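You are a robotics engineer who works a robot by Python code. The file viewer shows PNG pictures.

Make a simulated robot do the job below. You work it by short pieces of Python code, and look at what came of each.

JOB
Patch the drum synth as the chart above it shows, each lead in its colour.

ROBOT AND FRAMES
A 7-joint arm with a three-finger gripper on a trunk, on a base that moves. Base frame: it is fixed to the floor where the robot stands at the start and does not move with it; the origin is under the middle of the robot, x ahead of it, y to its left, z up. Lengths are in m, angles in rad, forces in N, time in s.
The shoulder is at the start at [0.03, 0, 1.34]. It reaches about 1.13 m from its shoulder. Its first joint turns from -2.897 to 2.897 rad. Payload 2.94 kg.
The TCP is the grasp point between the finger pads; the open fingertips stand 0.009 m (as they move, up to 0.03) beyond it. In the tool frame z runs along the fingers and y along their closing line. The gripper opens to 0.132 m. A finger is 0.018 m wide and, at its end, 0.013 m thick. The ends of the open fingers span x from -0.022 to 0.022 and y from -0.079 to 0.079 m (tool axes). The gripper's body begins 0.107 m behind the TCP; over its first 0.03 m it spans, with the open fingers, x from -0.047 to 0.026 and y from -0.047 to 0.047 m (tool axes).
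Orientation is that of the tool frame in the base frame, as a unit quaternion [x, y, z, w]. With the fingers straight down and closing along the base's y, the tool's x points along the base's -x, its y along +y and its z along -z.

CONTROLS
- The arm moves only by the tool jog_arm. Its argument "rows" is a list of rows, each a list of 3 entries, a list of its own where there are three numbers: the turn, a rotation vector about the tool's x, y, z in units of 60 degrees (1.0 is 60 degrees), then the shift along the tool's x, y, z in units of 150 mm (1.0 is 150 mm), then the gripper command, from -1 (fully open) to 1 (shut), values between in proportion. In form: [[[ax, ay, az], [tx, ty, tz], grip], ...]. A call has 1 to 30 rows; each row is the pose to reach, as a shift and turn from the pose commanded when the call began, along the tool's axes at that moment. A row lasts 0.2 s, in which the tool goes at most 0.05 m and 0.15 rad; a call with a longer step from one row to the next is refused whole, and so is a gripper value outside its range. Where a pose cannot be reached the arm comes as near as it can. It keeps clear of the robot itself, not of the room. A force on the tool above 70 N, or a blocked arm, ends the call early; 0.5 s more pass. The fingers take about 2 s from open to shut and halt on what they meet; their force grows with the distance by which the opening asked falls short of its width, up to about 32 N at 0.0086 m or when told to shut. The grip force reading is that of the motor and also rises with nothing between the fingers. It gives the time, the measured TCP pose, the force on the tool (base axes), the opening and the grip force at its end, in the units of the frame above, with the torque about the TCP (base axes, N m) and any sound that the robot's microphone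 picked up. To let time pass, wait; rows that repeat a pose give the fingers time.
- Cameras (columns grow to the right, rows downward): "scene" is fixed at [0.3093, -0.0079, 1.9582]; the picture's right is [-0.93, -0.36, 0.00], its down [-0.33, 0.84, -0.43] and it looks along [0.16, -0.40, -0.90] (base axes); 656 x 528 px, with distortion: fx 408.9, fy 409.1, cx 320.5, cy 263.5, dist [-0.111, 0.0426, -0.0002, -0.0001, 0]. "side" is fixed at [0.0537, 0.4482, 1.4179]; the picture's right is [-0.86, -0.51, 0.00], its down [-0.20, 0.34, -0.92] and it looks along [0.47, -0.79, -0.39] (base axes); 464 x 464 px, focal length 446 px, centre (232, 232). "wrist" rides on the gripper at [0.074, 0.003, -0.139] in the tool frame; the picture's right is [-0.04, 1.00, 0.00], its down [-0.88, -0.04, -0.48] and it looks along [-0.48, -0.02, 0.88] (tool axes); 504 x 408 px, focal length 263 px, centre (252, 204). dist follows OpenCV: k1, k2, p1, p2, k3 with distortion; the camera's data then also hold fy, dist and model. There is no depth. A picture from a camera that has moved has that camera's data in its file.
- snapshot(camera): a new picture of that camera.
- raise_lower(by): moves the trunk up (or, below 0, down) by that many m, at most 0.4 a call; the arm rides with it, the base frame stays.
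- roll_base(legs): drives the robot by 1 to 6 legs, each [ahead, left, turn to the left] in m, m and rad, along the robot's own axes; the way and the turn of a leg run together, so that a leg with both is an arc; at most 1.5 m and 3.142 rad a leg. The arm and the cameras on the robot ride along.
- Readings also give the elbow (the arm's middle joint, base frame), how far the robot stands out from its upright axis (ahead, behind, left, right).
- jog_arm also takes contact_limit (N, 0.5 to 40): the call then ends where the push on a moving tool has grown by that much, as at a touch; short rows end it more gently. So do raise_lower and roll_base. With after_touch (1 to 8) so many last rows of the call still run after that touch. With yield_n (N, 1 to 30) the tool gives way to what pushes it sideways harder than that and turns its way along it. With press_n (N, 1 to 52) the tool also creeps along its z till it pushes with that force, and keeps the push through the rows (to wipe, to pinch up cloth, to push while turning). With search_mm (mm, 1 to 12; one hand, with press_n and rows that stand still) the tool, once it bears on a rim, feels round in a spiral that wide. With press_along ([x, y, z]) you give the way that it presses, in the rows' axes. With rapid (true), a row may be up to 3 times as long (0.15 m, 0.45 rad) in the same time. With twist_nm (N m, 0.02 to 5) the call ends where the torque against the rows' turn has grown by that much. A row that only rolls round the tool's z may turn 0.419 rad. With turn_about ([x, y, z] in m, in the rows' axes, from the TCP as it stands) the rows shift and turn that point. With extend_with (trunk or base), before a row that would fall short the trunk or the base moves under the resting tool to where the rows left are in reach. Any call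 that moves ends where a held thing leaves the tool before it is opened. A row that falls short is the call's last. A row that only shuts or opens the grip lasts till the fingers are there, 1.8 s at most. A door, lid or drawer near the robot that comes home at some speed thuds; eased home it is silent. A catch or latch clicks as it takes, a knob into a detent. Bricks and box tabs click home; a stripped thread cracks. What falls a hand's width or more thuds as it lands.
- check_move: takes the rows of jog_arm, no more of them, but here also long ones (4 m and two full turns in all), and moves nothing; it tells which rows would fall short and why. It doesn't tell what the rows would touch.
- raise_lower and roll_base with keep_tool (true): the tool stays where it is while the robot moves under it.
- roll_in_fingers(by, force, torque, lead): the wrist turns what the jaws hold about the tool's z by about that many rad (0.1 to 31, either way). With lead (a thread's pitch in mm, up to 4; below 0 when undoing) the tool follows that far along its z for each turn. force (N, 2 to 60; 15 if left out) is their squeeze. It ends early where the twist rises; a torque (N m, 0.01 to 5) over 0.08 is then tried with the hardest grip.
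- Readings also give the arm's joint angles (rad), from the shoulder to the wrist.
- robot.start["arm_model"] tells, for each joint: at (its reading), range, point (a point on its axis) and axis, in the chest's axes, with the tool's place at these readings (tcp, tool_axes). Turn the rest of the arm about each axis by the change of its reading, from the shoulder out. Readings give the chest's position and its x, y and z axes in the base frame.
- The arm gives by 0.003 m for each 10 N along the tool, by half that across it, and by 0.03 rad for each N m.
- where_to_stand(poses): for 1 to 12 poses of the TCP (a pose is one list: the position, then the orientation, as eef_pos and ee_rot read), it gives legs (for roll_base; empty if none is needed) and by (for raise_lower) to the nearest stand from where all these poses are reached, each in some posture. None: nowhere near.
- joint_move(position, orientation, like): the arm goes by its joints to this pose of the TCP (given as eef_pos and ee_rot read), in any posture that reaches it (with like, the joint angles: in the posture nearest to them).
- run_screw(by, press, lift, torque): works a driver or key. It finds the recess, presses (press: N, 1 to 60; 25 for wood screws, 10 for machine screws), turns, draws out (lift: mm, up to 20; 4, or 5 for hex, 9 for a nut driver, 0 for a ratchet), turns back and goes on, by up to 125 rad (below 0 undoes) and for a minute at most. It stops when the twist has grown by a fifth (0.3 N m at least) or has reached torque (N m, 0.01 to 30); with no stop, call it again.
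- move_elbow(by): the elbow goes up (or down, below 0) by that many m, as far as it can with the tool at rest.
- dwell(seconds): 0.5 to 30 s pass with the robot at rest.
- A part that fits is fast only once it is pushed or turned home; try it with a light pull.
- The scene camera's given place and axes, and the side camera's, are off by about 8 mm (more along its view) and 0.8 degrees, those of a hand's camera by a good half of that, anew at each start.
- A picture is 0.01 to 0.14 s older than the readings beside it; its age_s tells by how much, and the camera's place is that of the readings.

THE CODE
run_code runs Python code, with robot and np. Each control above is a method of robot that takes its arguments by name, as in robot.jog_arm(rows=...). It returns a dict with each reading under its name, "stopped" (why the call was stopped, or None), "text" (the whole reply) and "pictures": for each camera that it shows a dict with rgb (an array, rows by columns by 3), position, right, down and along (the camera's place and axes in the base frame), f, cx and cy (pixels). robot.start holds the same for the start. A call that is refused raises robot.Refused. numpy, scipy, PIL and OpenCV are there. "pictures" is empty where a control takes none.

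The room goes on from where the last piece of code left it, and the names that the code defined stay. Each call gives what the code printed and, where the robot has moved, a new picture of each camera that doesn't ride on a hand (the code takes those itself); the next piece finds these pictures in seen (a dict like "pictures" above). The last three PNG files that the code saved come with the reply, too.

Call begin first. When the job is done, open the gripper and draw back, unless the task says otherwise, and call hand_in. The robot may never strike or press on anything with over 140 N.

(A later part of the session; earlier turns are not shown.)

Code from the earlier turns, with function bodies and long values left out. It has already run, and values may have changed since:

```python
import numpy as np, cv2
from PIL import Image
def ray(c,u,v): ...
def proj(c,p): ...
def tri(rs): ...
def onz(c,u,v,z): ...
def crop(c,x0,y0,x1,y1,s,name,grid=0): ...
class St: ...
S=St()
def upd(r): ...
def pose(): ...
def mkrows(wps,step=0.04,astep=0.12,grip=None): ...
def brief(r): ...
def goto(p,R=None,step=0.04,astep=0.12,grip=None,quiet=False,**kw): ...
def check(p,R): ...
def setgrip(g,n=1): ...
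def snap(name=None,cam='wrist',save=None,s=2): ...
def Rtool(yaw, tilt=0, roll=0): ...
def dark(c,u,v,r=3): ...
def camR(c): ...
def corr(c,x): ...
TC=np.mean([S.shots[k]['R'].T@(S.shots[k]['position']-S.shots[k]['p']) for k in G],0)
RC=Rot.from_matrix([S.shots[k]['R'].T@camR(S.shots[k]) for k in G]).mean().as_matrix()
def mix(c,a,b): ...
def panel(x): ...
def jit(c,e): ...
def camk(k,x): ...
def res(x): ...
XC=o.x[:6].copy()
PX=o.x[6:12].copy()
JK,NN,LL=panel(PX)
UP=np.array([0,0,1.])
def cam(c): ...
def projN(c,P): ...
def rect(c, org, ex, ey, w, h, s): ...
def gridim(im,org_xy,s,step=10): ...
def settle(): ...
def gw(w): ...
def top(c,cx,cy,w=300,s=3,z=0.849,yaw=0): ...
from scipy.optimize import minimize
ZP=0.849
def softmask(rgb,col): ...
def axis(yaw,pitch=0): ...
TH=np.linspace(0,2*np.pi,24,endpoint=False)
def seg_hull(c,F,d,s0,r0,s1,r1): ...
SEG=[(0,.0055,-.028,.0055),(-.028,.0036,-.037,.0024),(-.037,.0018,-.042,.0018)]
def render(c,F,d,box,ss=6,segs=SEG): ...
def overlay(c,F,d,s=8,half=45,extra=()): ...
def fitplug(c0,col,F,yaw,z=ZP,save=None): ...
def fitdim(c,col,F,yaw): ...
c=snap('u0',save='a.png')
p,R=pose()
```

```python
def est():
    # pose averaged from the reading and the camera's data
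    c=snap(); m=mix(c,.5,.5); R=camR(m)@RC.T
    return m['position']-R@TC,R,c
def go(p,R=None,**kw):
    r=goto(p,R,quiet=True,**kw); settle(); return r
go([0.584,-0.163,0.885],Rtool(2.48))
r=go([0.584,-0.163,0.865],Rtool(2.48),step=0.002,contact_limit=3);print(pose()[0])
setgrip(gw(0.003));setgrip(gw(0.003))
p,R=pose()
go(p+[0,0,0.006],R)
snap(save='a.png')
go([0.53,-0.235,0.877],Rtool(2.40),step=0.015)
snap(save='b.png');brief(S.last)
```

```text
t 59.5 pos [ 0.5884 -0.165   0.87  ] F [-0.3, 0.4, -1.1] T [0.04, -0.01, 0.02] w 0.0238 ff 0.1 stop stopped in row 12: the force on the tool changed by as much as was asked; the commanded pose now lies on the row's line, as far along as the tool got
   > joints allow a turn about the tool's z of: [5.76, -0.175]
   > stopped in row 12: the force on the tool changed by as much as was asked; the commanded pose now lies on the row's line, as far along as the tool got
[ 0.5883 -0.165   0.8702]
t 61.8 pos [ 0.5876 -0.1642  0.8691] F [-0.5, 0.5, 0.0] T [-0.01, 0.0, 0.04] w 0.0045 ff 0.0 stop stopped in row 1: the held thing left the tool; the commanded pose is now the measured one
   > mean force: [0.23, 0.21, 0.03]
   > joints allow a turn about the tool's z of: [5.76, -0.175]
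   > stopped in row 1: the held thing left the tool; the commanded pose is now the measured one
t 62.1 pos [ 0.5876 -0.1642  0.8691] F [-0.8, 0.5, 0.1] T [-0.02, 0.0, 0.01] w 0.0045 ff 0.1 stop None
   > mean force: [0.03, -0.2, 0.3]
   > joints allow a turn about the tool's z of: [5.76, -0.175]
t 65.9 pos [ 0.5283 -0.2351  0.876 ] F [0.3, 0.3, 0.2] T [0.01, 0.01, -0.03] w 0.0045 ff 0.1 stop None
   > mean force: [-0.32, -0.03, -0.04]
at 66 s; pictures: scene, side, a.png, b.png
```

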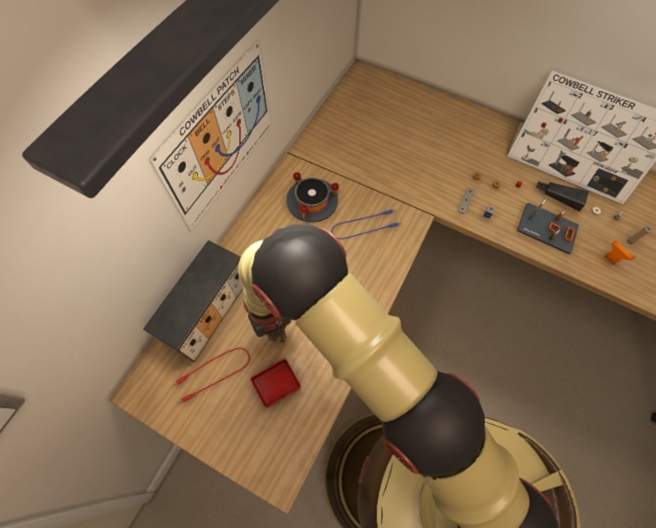

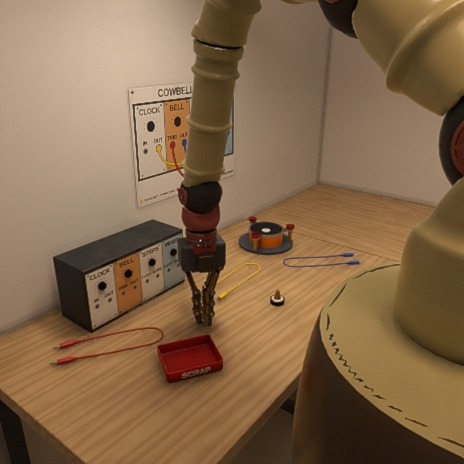

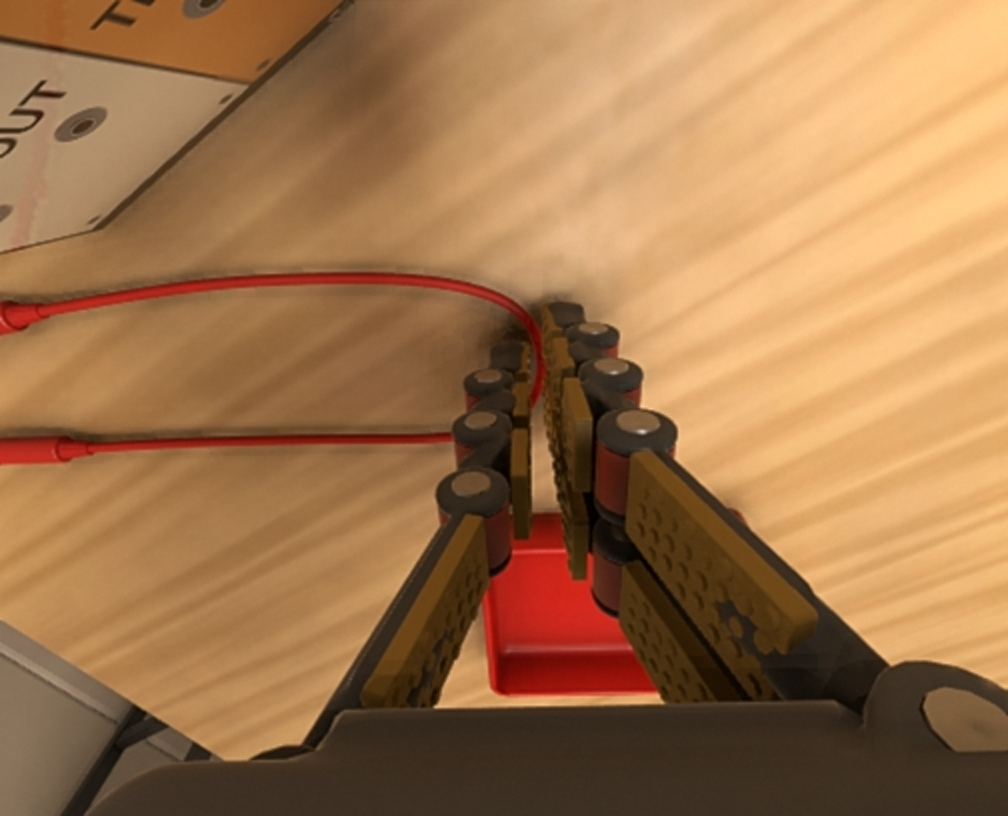

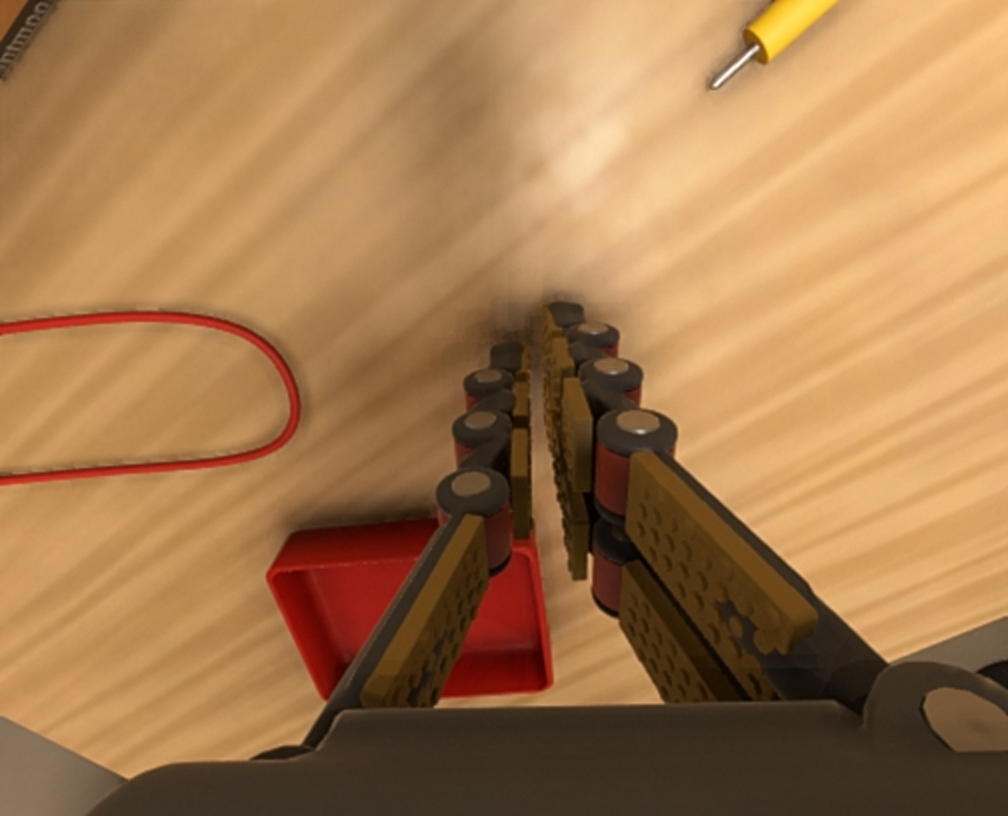

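```python
go([0.55,-0.2,0.90],Rtool(2.48),grip=gw(0.022))
go([0.585,-0.165,0.895],Rtool(2.48));print(est()[0])
c=snap();Image.fromarray(top(c,0.585,-0.165,w=120,s=5,z=0.8453)).save('b.png')
go([0.585,-0.165,0.88],Rtool(2.48),step=0.01);print(est()[0],S.last['trunk travel left (down, up)'])
snap(save='a.png')
```

```text
[ 0.5865 -0.1668  0.8946]
[ 0.5848 -0.1669  0.8782] [-0.405, 0.135]
at 70 s; pictures: scene, side, b.png, a.png
```

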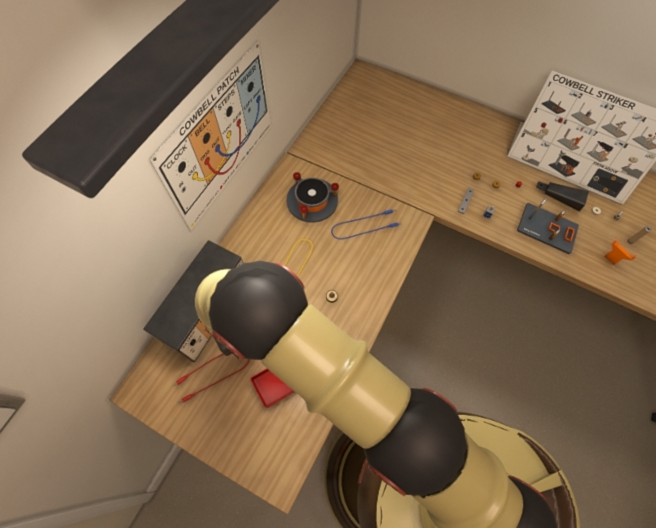

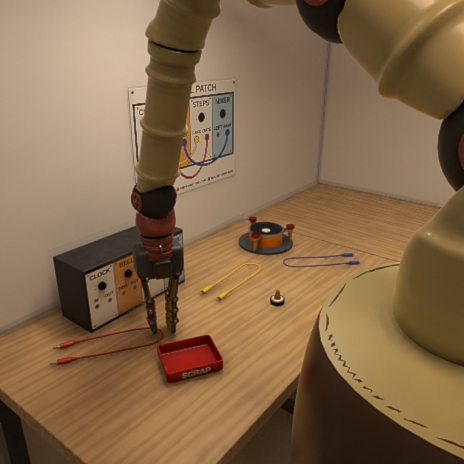

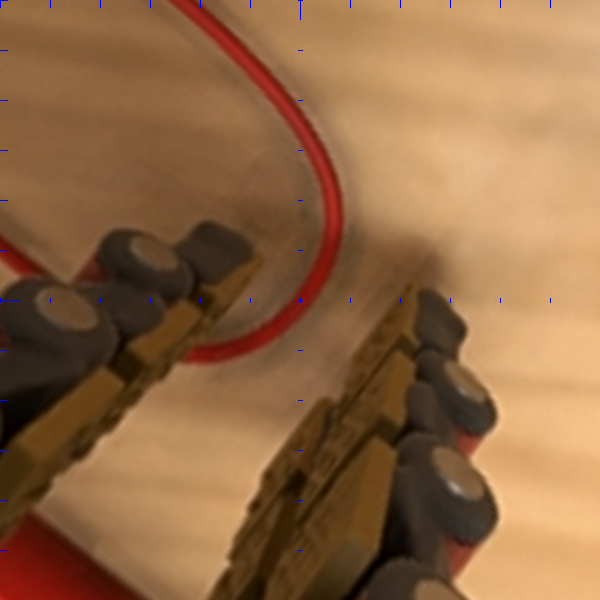

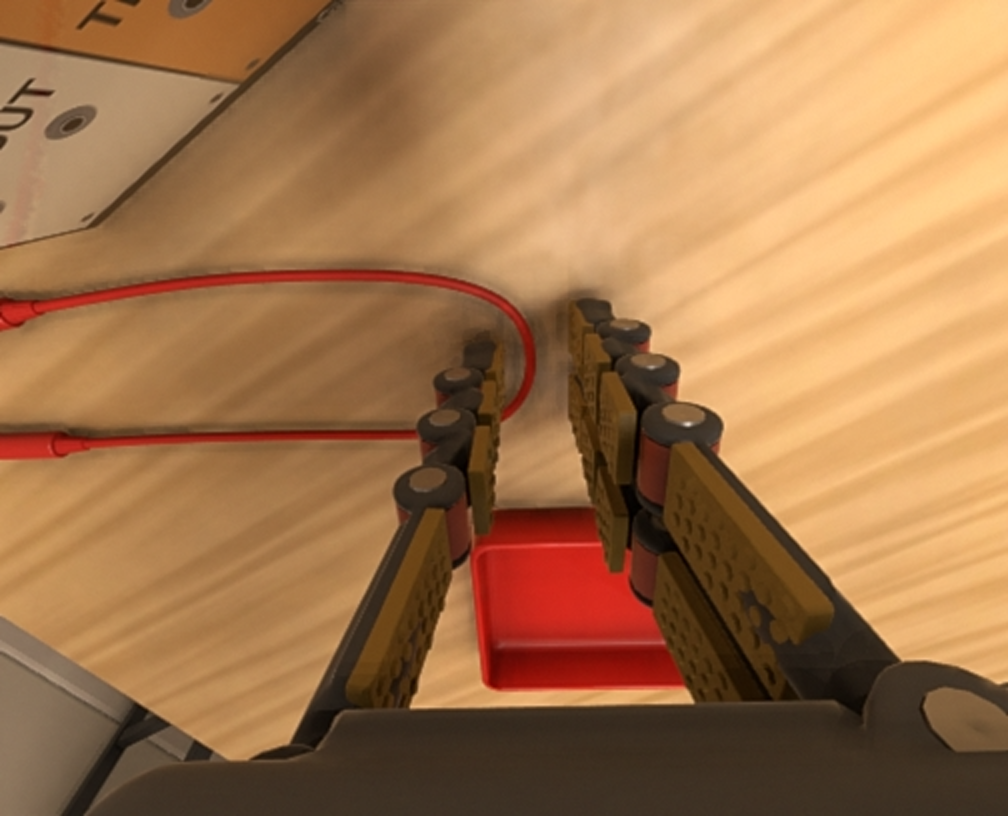

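```python
r=go([0.585,-0.165,0.864],Rtool(2.48),step=0.002,contact_limit=4);print(est()[0])
setgrip(1);setgrip(1)
snap(save='a.png')
p,R=pose()
go(p+[0,0,0.004],R);brief(S.last)
snap(save='b.png')
```

```text
t 72.0 pos [ 0.586  -0.1656  0.8691] F [0.4, -0.2, 0.2] T [0.05, -0.04, 0.0] w 0.0225 ff 0.1 stop stopped in row 6: the force on the tool changed by as much as was asked; the commanded pose now lies on the row's line, as far along as the tool got
   > joints allow a turn about the tool's z of: [5.76, -0.175]
   > stopped in row 6: the force on the tool changed by as much as was asked; the commanded pose now lies on the row's line, as far along as the tool got
[ 0.5867 -0.1656  0.8693]
t 73.4 pos [ 0.5862 -0.1653  0.8688] F [0.3, 0.3, 0.0] T [0.03, 0.02, 0.01] w 0.002 ff 29.6 stop None
   > mean force: [0.15, 0.17, 0.29]
   > joints allow a turn about the tool's z of: [5.76, -0.175]
t 73.7 pos [ 0.5862 -0.1653  0.8688] F [-1.0, 0.7, 0.8] T [-0.03, 0.0, 0.0] w 0.002 ff 31.9 stop None
   > mean force: [0.52, -0.2, 0.27]
   > joints allow a turn about the tool's z of: [5.76, -0.175]
t 74.8 pos [ 0.5864 -0.165   0.872 ] F [1.0, 0.0, 0.1] T [-0.01, 0.03, 0.02] w 0.002 ff 31.8 stop None
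   > mean force: [0.05, -0.6, 0.12]
at 75 s; pictures: scene, side, a.png, b.png
```

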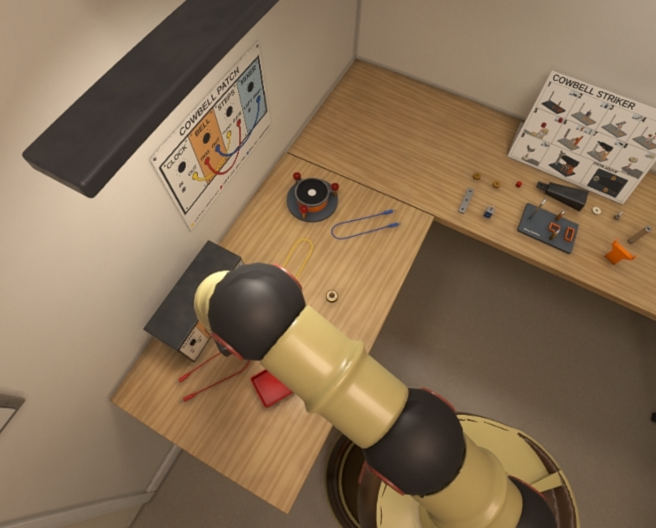

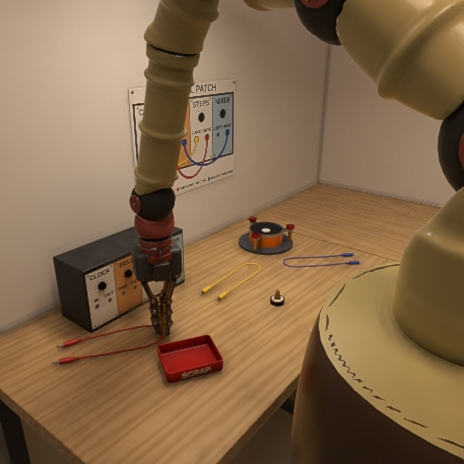

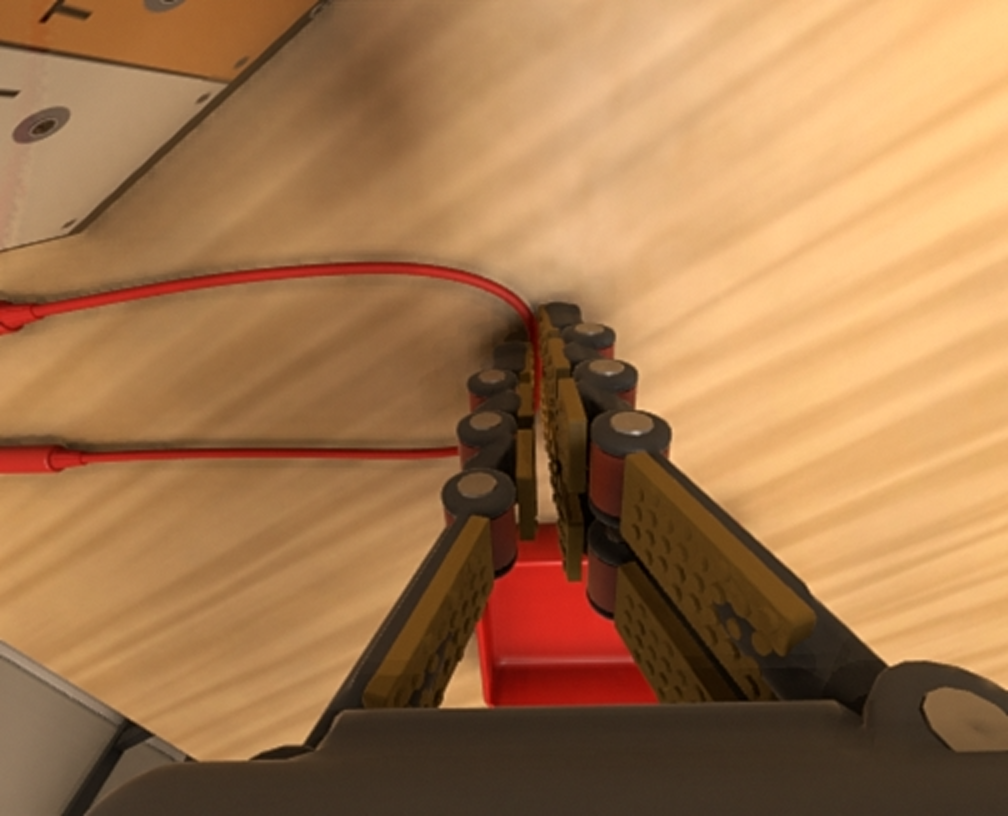

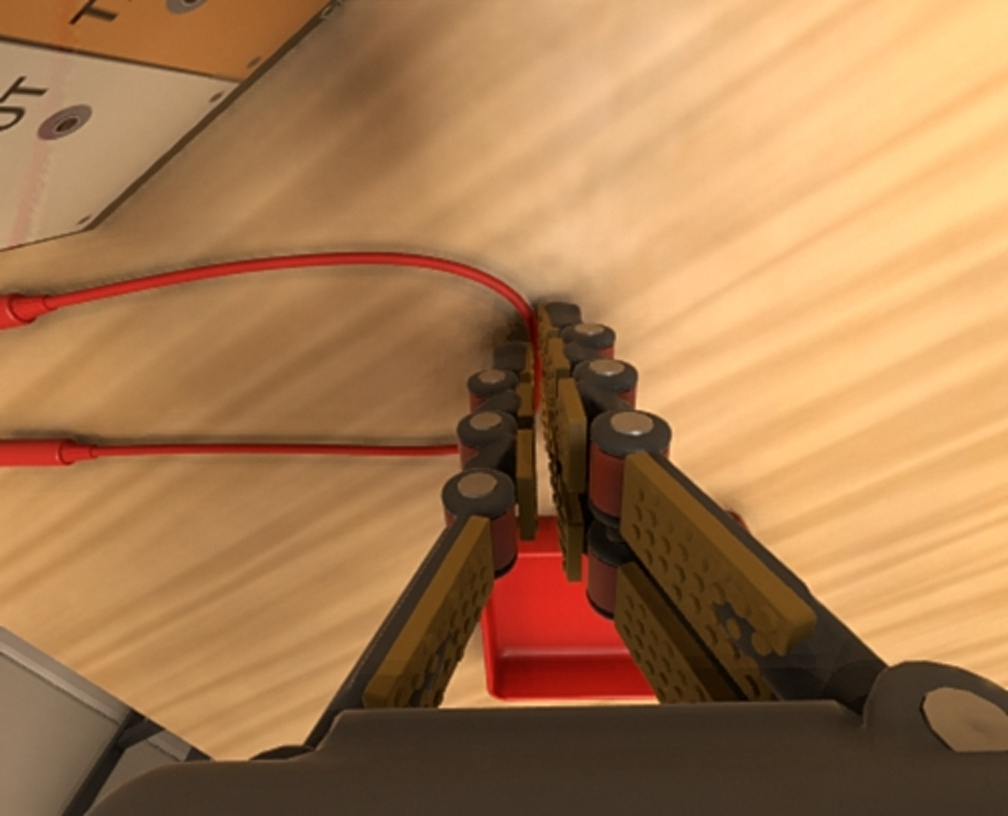

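```python
go([0.53,-0.245,0.873],Rtool(2.48),step=0.012)
go([0.50,-0.29,0.873],Rtool(2.35),step=0.012);brief(S.last)
c=snap(save='a.png')
Image.fromarray(top(c,0.53,-0.2,w=360,s=2.5,z=0.849)).save('b.png')
```

```text
t 79.7 pos [ 0.4988 -0.2899  0.8731] F [0.2, 0.7, 0.4] T [-0.03, 0.01, -0.04] w 0.002 ff 31.9 stop None
   > mean force: [0.28, -0.01, -0.05]
at 80 s; pictures: scene, side, a.png, b.png
```

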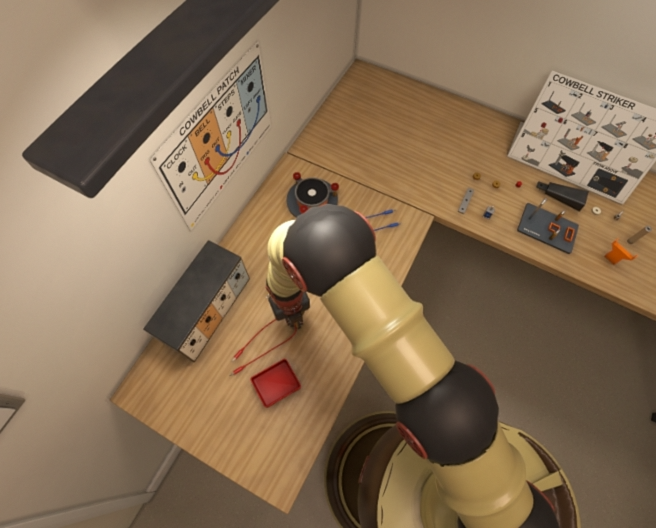

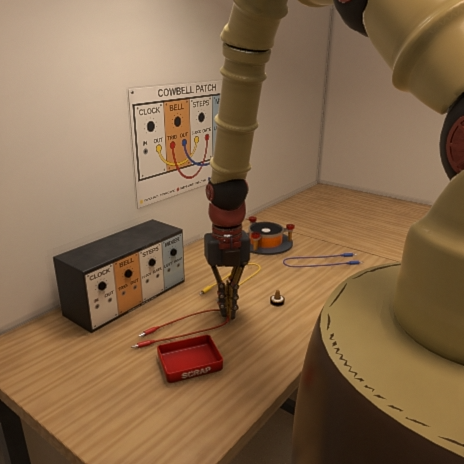

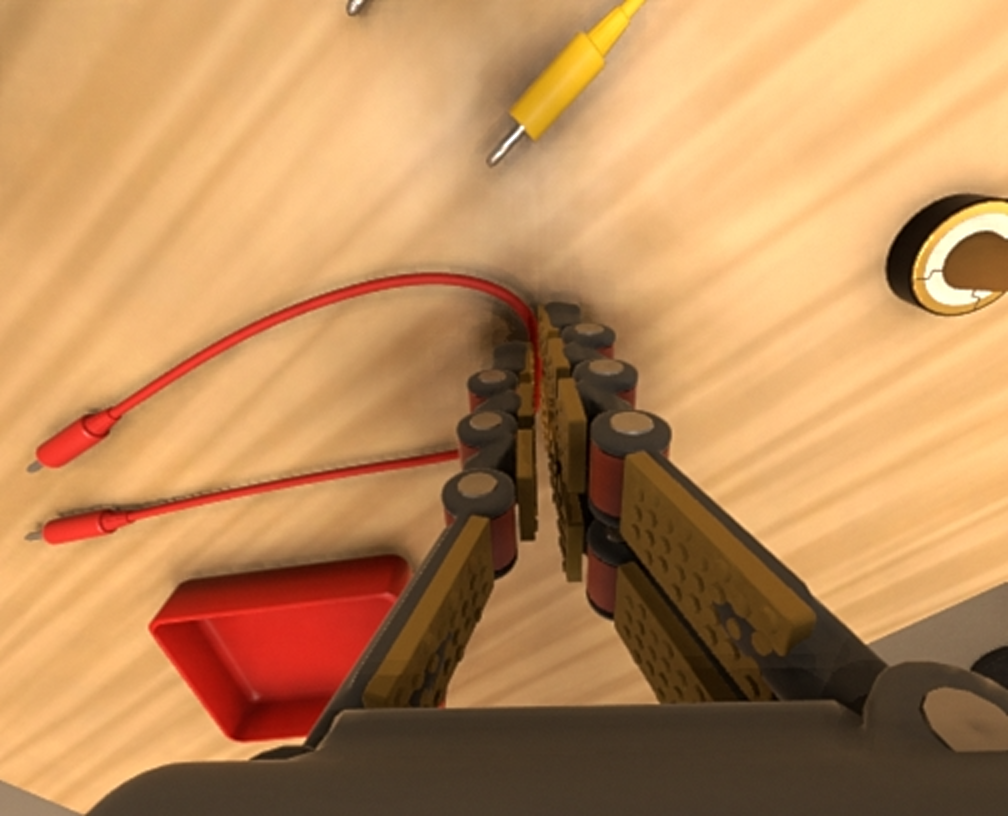

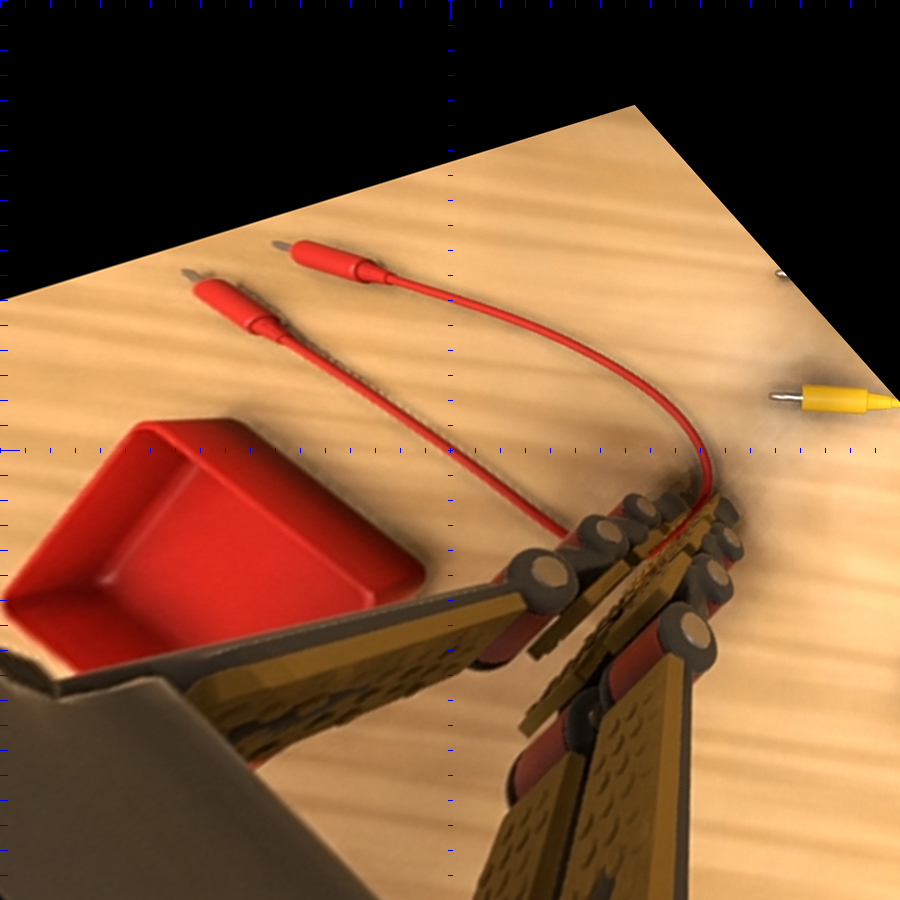

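```python
p,R=pose()
go([p[0],p[1],0.8708],R)
setgrip(gw(0.021));setgrip(gw(0.021))
go([p[0],p[1],0.93],R)
go([0.59,-0.18,0.93],Rtool(1.25))
c=snap('r1',save='a.png')
Image.fromarray(top(c,0.56,-0.2,w=300,s=3,z=0.849)).save('b.png')
```

```text
t 81.4 pos [ 0.5001 -0.29    0.8707] F [0.5, -0.2, -0.8] T [0.0, 0.03, 0.01] w 0.0208 ff 0.1 stop None
   > mean force: [-0.16, 0.01, 0.35]
   > joints allow a turn about the tool's z of: [5.934, 0.0]
t 81.7 pos [ 0.5001 -0.2899  0.8707] F [-0.2, 1.1, 0.7] T [0.02, -0.01, -0.02] w 0.0208 ff 0.0 stop None
   > mean force: [-0.35, 0.21, 0.1]
   > joints allow a turn about the tool's z of: [5.934, 0.0]
at 86 s; pictures: scene, side, a.png, b.png
```

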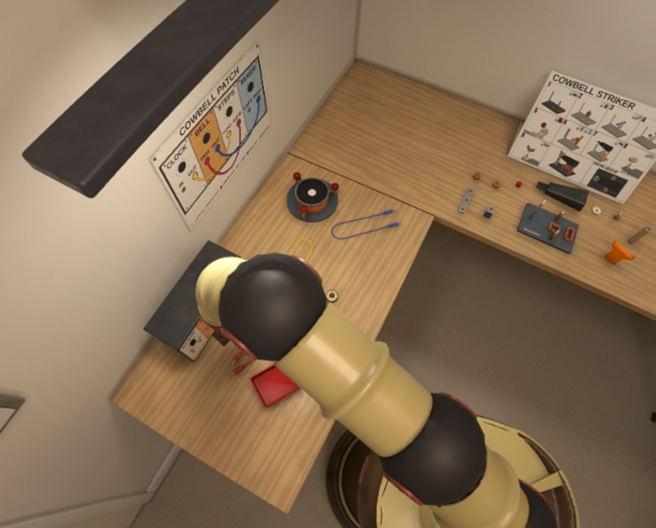

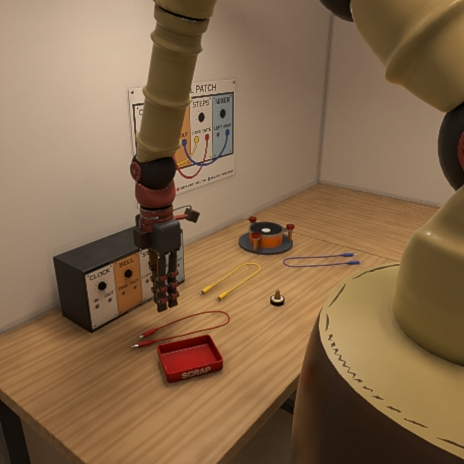

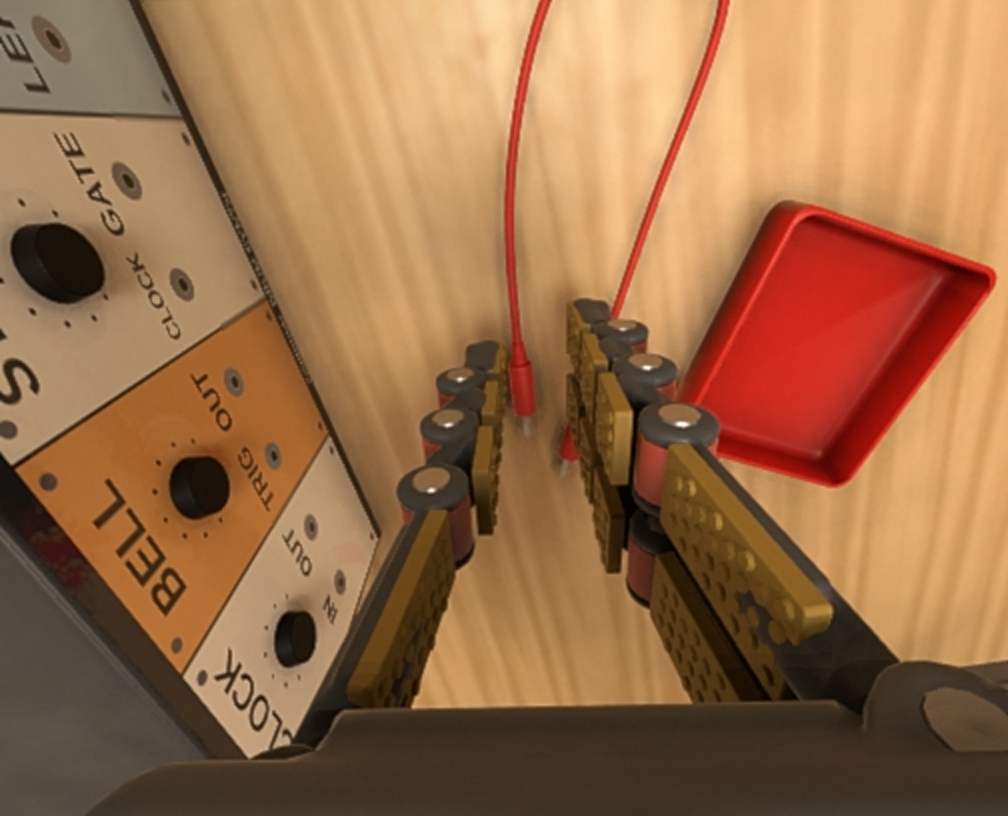

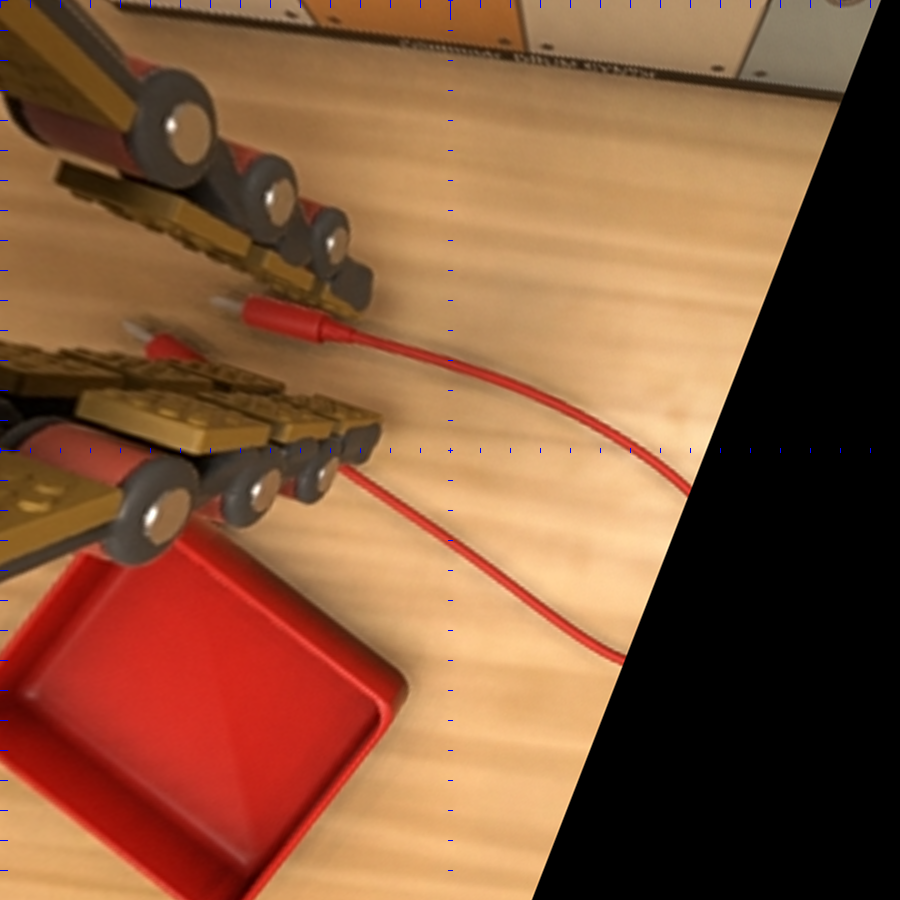

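```python
TILT=0.035
def grasp_pose(F,yaw,xf=-0.0295,h=0.0):
    R=Rtool(yaw,TILT); return F-R@np.array([xf,0,0.0205])+[0,0,h],R
def move_est(p,R,**kw):
    # move so that the averaged pose estimate comes to p,R
    pe,Re,_=est(); pm,Rm=pose()
    return go(pm+(np.array(p)-pe),R@Re.T@Rm,**kw)
def look(col,F,yaw,save=None):
    pe,Re,c=est(); F,yaw=fitplug(c,col,F,yaw,save=save)
    ft=Re.T@(F-pe); dt=Re.T@axis(yaw)
    print('plug',F,round(yaw,3),'in tool',ft*1000,'dir',dt,'tcp',pe)
    return F,yaw,ft
F,yaw,_=look('r',[0.607,-0.132],1.36)
move_est(*grasp_pose(F,yaw,h=0.022));F,yaw,_=look('r',F,yaw)
move_est(*grasp_pose(F,yaw,h=0.006),step=0.008);F,yaw,_=look('r',F,yaw,save='b.png')
snap(save='a.png');print(S.last['joint angles'])
```

```text
plug [ 0.6067 -0.1342  0.849 ] 1.32 in tool [-47.1851  -2.7852  81.4647] dir [-0.9976  0.0691 -0.0055] tcp [ 0.5893 -0.1777  0.9307]
plug [ 0.6059 -0.1337  0.849 ] 1.323 in tool [-28.8266   1.0444  43.4314] dir [-0.9993  0.0022  0.0359] tcp [ 0.5993 -0.1634  0.8914]
plug [ 0.6057 -0.1357  0.849 ] 1.319 in tool [-29.2257  -1.4575  26.3317] dir [-0.9993 -0.001   0.0357] tcp [ 0.5967 -0.1646  0.8743]
[0.3, 0.939, 0.237, 1.614, 0.11, 0.346, -1.721]
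at 89 s; pictures: scene, side, b.png, a.png
```

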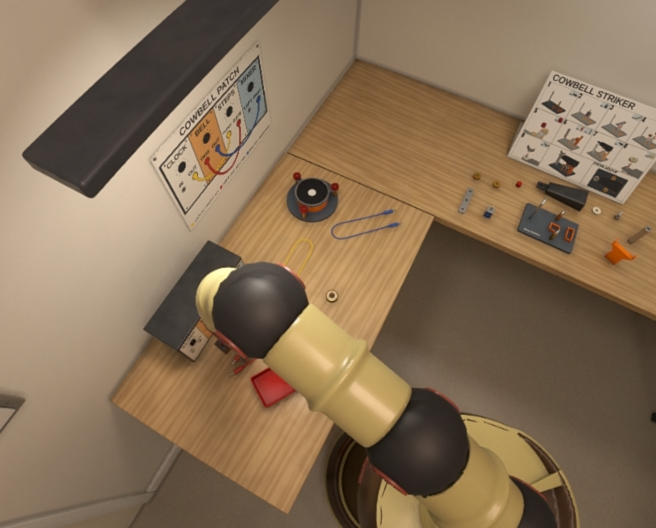

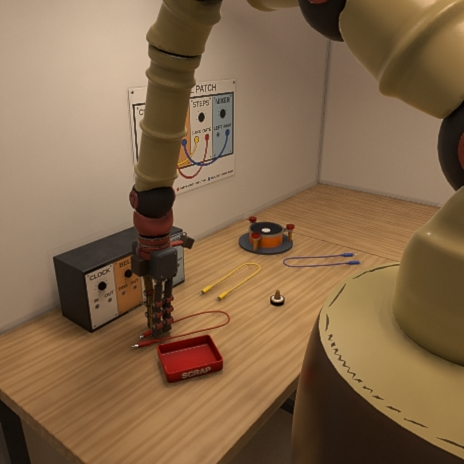

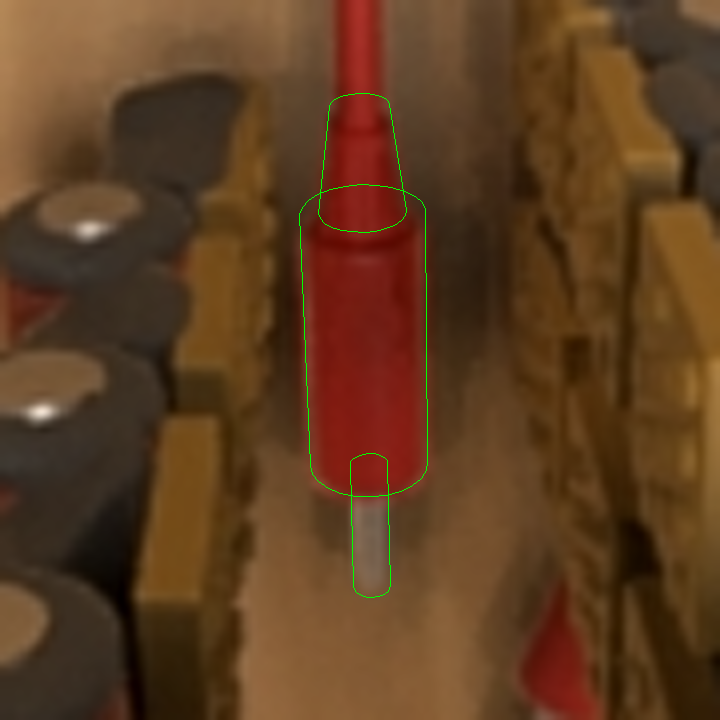

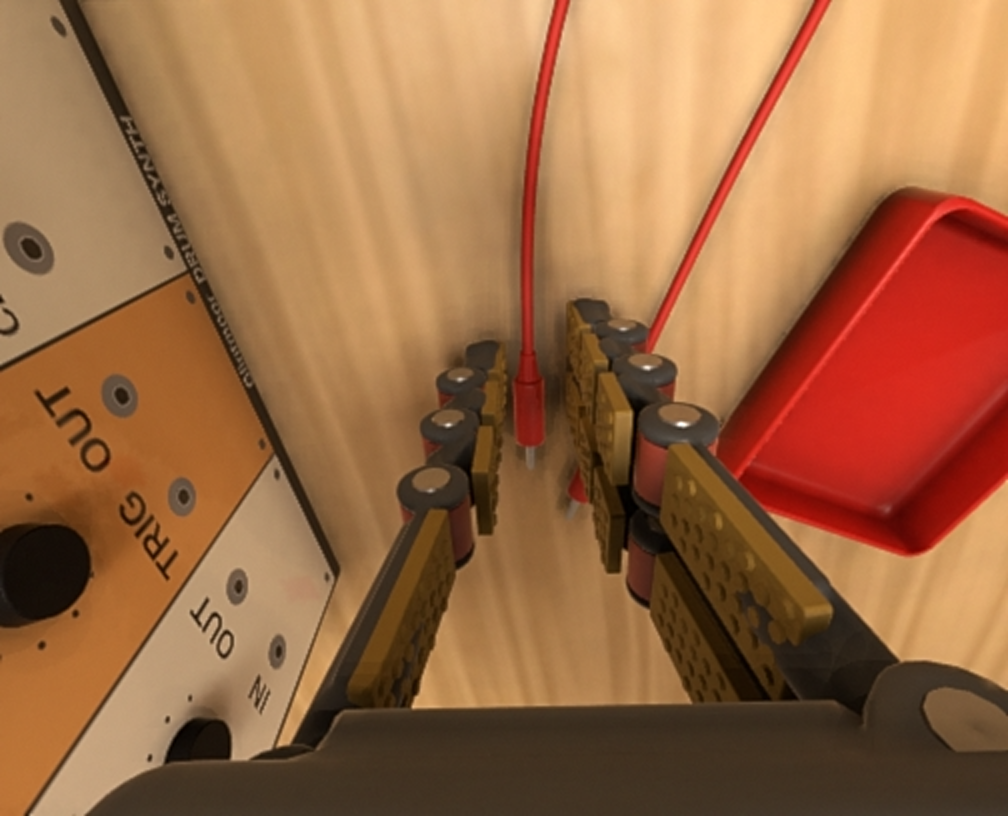

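```python
p,R=grasp_pose(F,yaw,xf=-0.028,h=-0.005)
move_est(p,R,step=0.002,contact_limit=4);F,yaw,ft=look('r',F,yaw)
setgrip(1);setgrip(1)
F,yaw,ft=look('r',F,yaw,save='b.png')
S.ft=ft
p,R=pose();go(p+[0,0,0.03],R,step=0.01);brief(S.last)
c=snap('h0',save='a.png');crop(c,225,150,315,260,8,'c.png')
```

```text
t 90.4 pos [ 0.5993 -0.1627  0.8698] F [0.0, 0.0, 0.9] T [0.01, -0.04, 0.02] w 0.0208 ff 0.1 stop stopped in row 5: the force on the tool changed by as much as was asked; the commanded pose now lies on the row's line, as far along as the tool got
   > joints allow a turn about the tool's z of: [4.712, -1.222]
   > stopped in row 5: the force on the tool changed by as much as was asked; the commanded pose now lies on the row's line, as far along as the tool got
plug [ 0.6076 -0.1351  0.849 ] 1.317 in tool [-28.7423  -0.9141  22.0543] dir [-0.9993 -0.0012  0.0367] tcp [ 0.5993 -0.1634  0.87  ]
t 91.8 pos [ 0.5996 -0.1627  0.8696] F [0.0, -0.8, 0.2] T [0.02, 0.03, 0.04] w 0.0107 ff 31.8 stop None
   > mean force: [-0.11, 0.43, -0.02]
   > joints allow a turn about the tool's z of: [4.712, -1.222]
t 92.1 pos [ 0.5997 -0.1627  0.8696] F [-0.6, 0.1, -1.2] T [0.02, -0.03, 0.01] w 0.0107 ff 31.8 stop None
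   > mean force: [-0.34, -0.16, -0.31]
   > joints allow a turn about the tool's z of: [4.712, -1.222]
plug [ 0.606  -0.1356  0.849 ] 1.277 in tool [-27.8839   0.5238  21.3596] dir [-0.9986 -0.041   0.0319] tcp [ 0.5995 -0.1633  0.8695]
t 93.8 pos [ 0.5991 -0.1622  0.899 ] F [0.2, -0.1, 0.8] T [-0.04, 0.03, 0.0] w 0.0107 ff 31.7 stop None
   > mean force: [0.08, 0.04, -0.21]
at 94 s; pictures: scene, side, b.png, a.png, c.png
```

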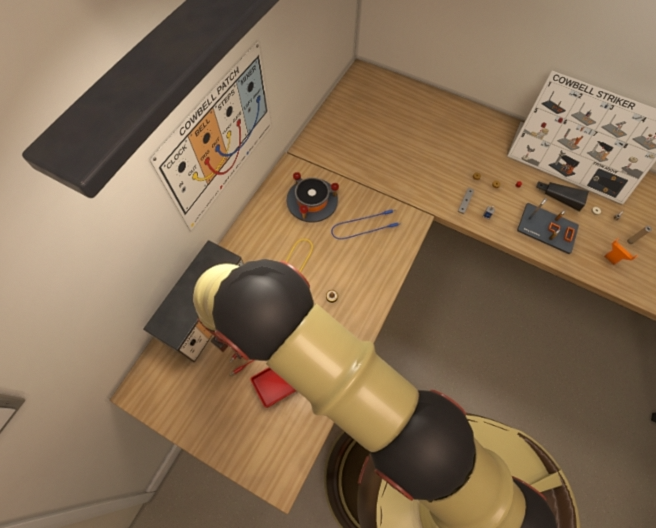

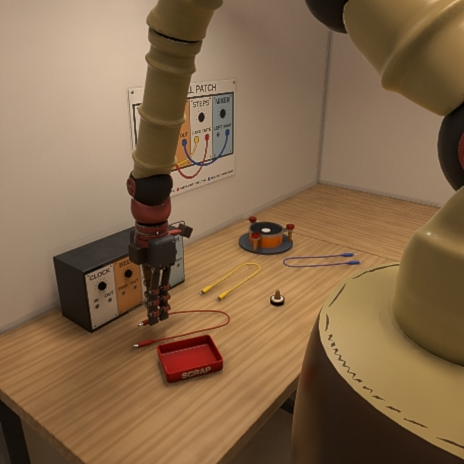

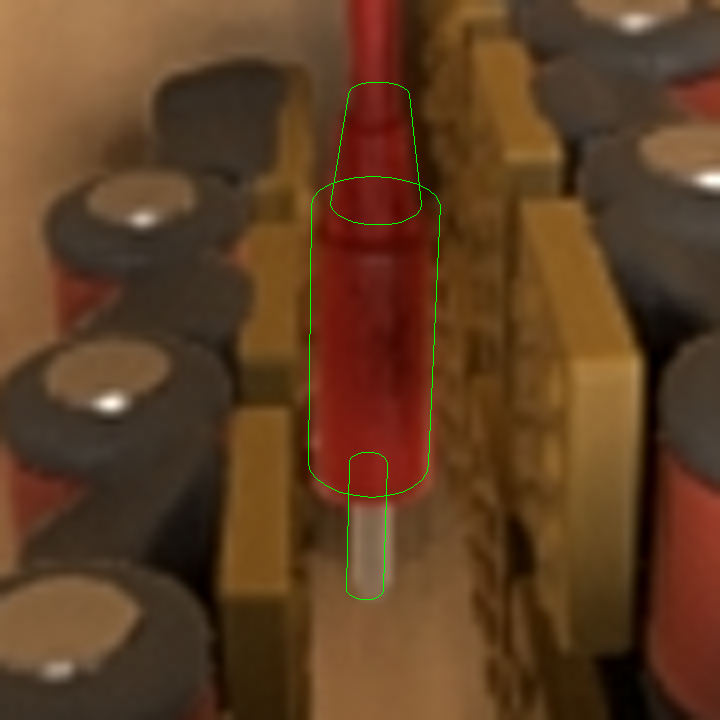

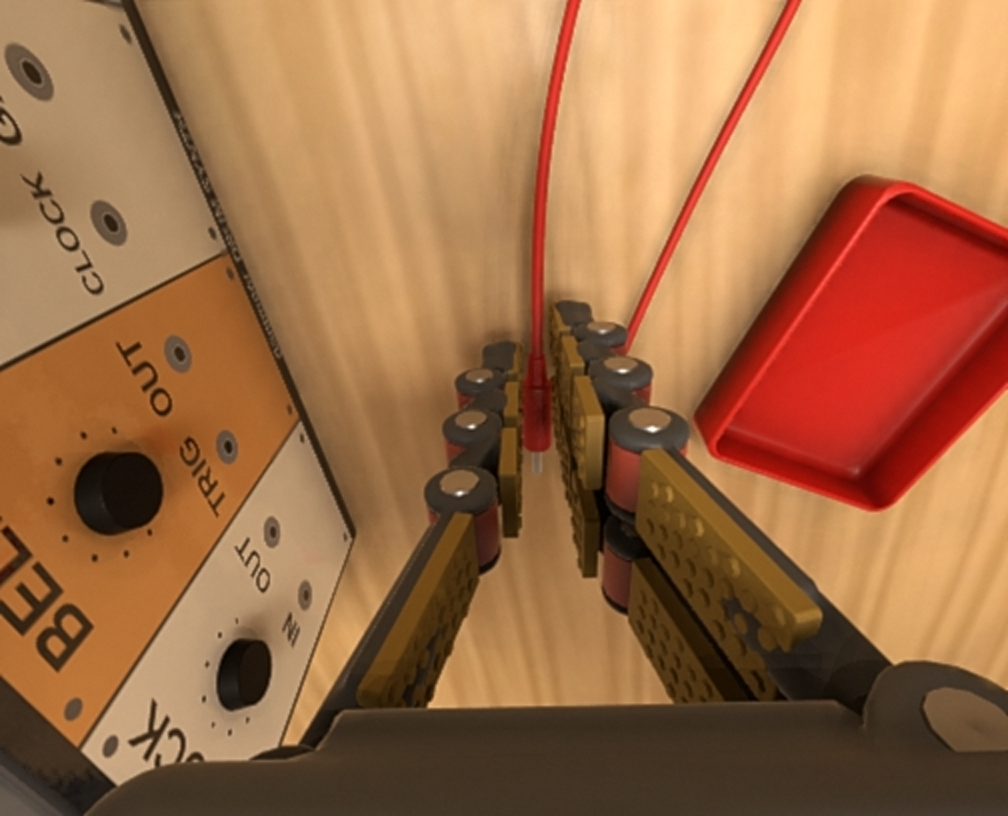

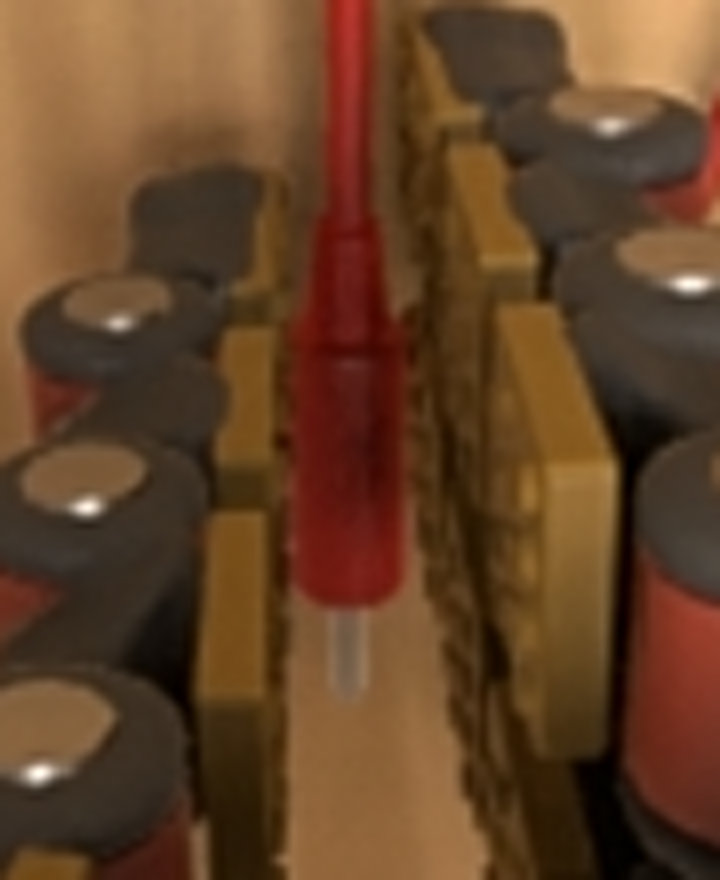

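```python
YAW=PX[3]
def toolcam():
    c=dict(position=TC.copy(),right=RC[:,0],down=RC[:,1],along=RC[:,2],f=262.7,cx=252.,cy=204.)
    return corr(c,XC)
TCAM=toolcam()
def tip_from_px(u,v,zt):
    o,d=ray(TCAM,u,v);return o+d*(zt-o[2])/d[2]
print(tip_from_px(268.0,234.8,0.0215))
S.tip=np.array([-0.0427,0.0006,0.0215])
print(proj(TCAM,S.tip))
def ins_pose(j,gap,roll,dl=0,du=0):
    R=Rtool(YAW,TILT,roll); return JK[j-1]-NN*gap+LL*dl+UP*du-R@S.tip,R
go([0.60,-0.20,0.915],Rtool(0.7,TILT),step=0.015,astep=0.08)
go([0.605,-0.26,0.918],Rtool(YAW,TILT),step=0.015,astep=0.08)
move_est(*ins_pose(6,0.02,0.40),step=0.015,astep=0.08);brief(S.last);print(S.last['joint angles'])
c=snap('h1',save='a.png');crop(c,225,170,315,280,8,'c.png')
```

```text
[-0.0406  0.0006  0.0215]
[268.0061 237.175 ]
t 101.7 pos [ 0.6244 -0.2762  0.9151] F [-0.5, 0.2, 0.4] T [0.0, -0.02, 0.02] w 0.0107 ff 32.0 stop None
   > mean force: [-0.05, -0.16, 0.16]
[0.588, 1.045, 0.169, 1.351, 0.539, 0.796, -0.885]
at 102 s; pictures: scene, side, a.png, c.png
```

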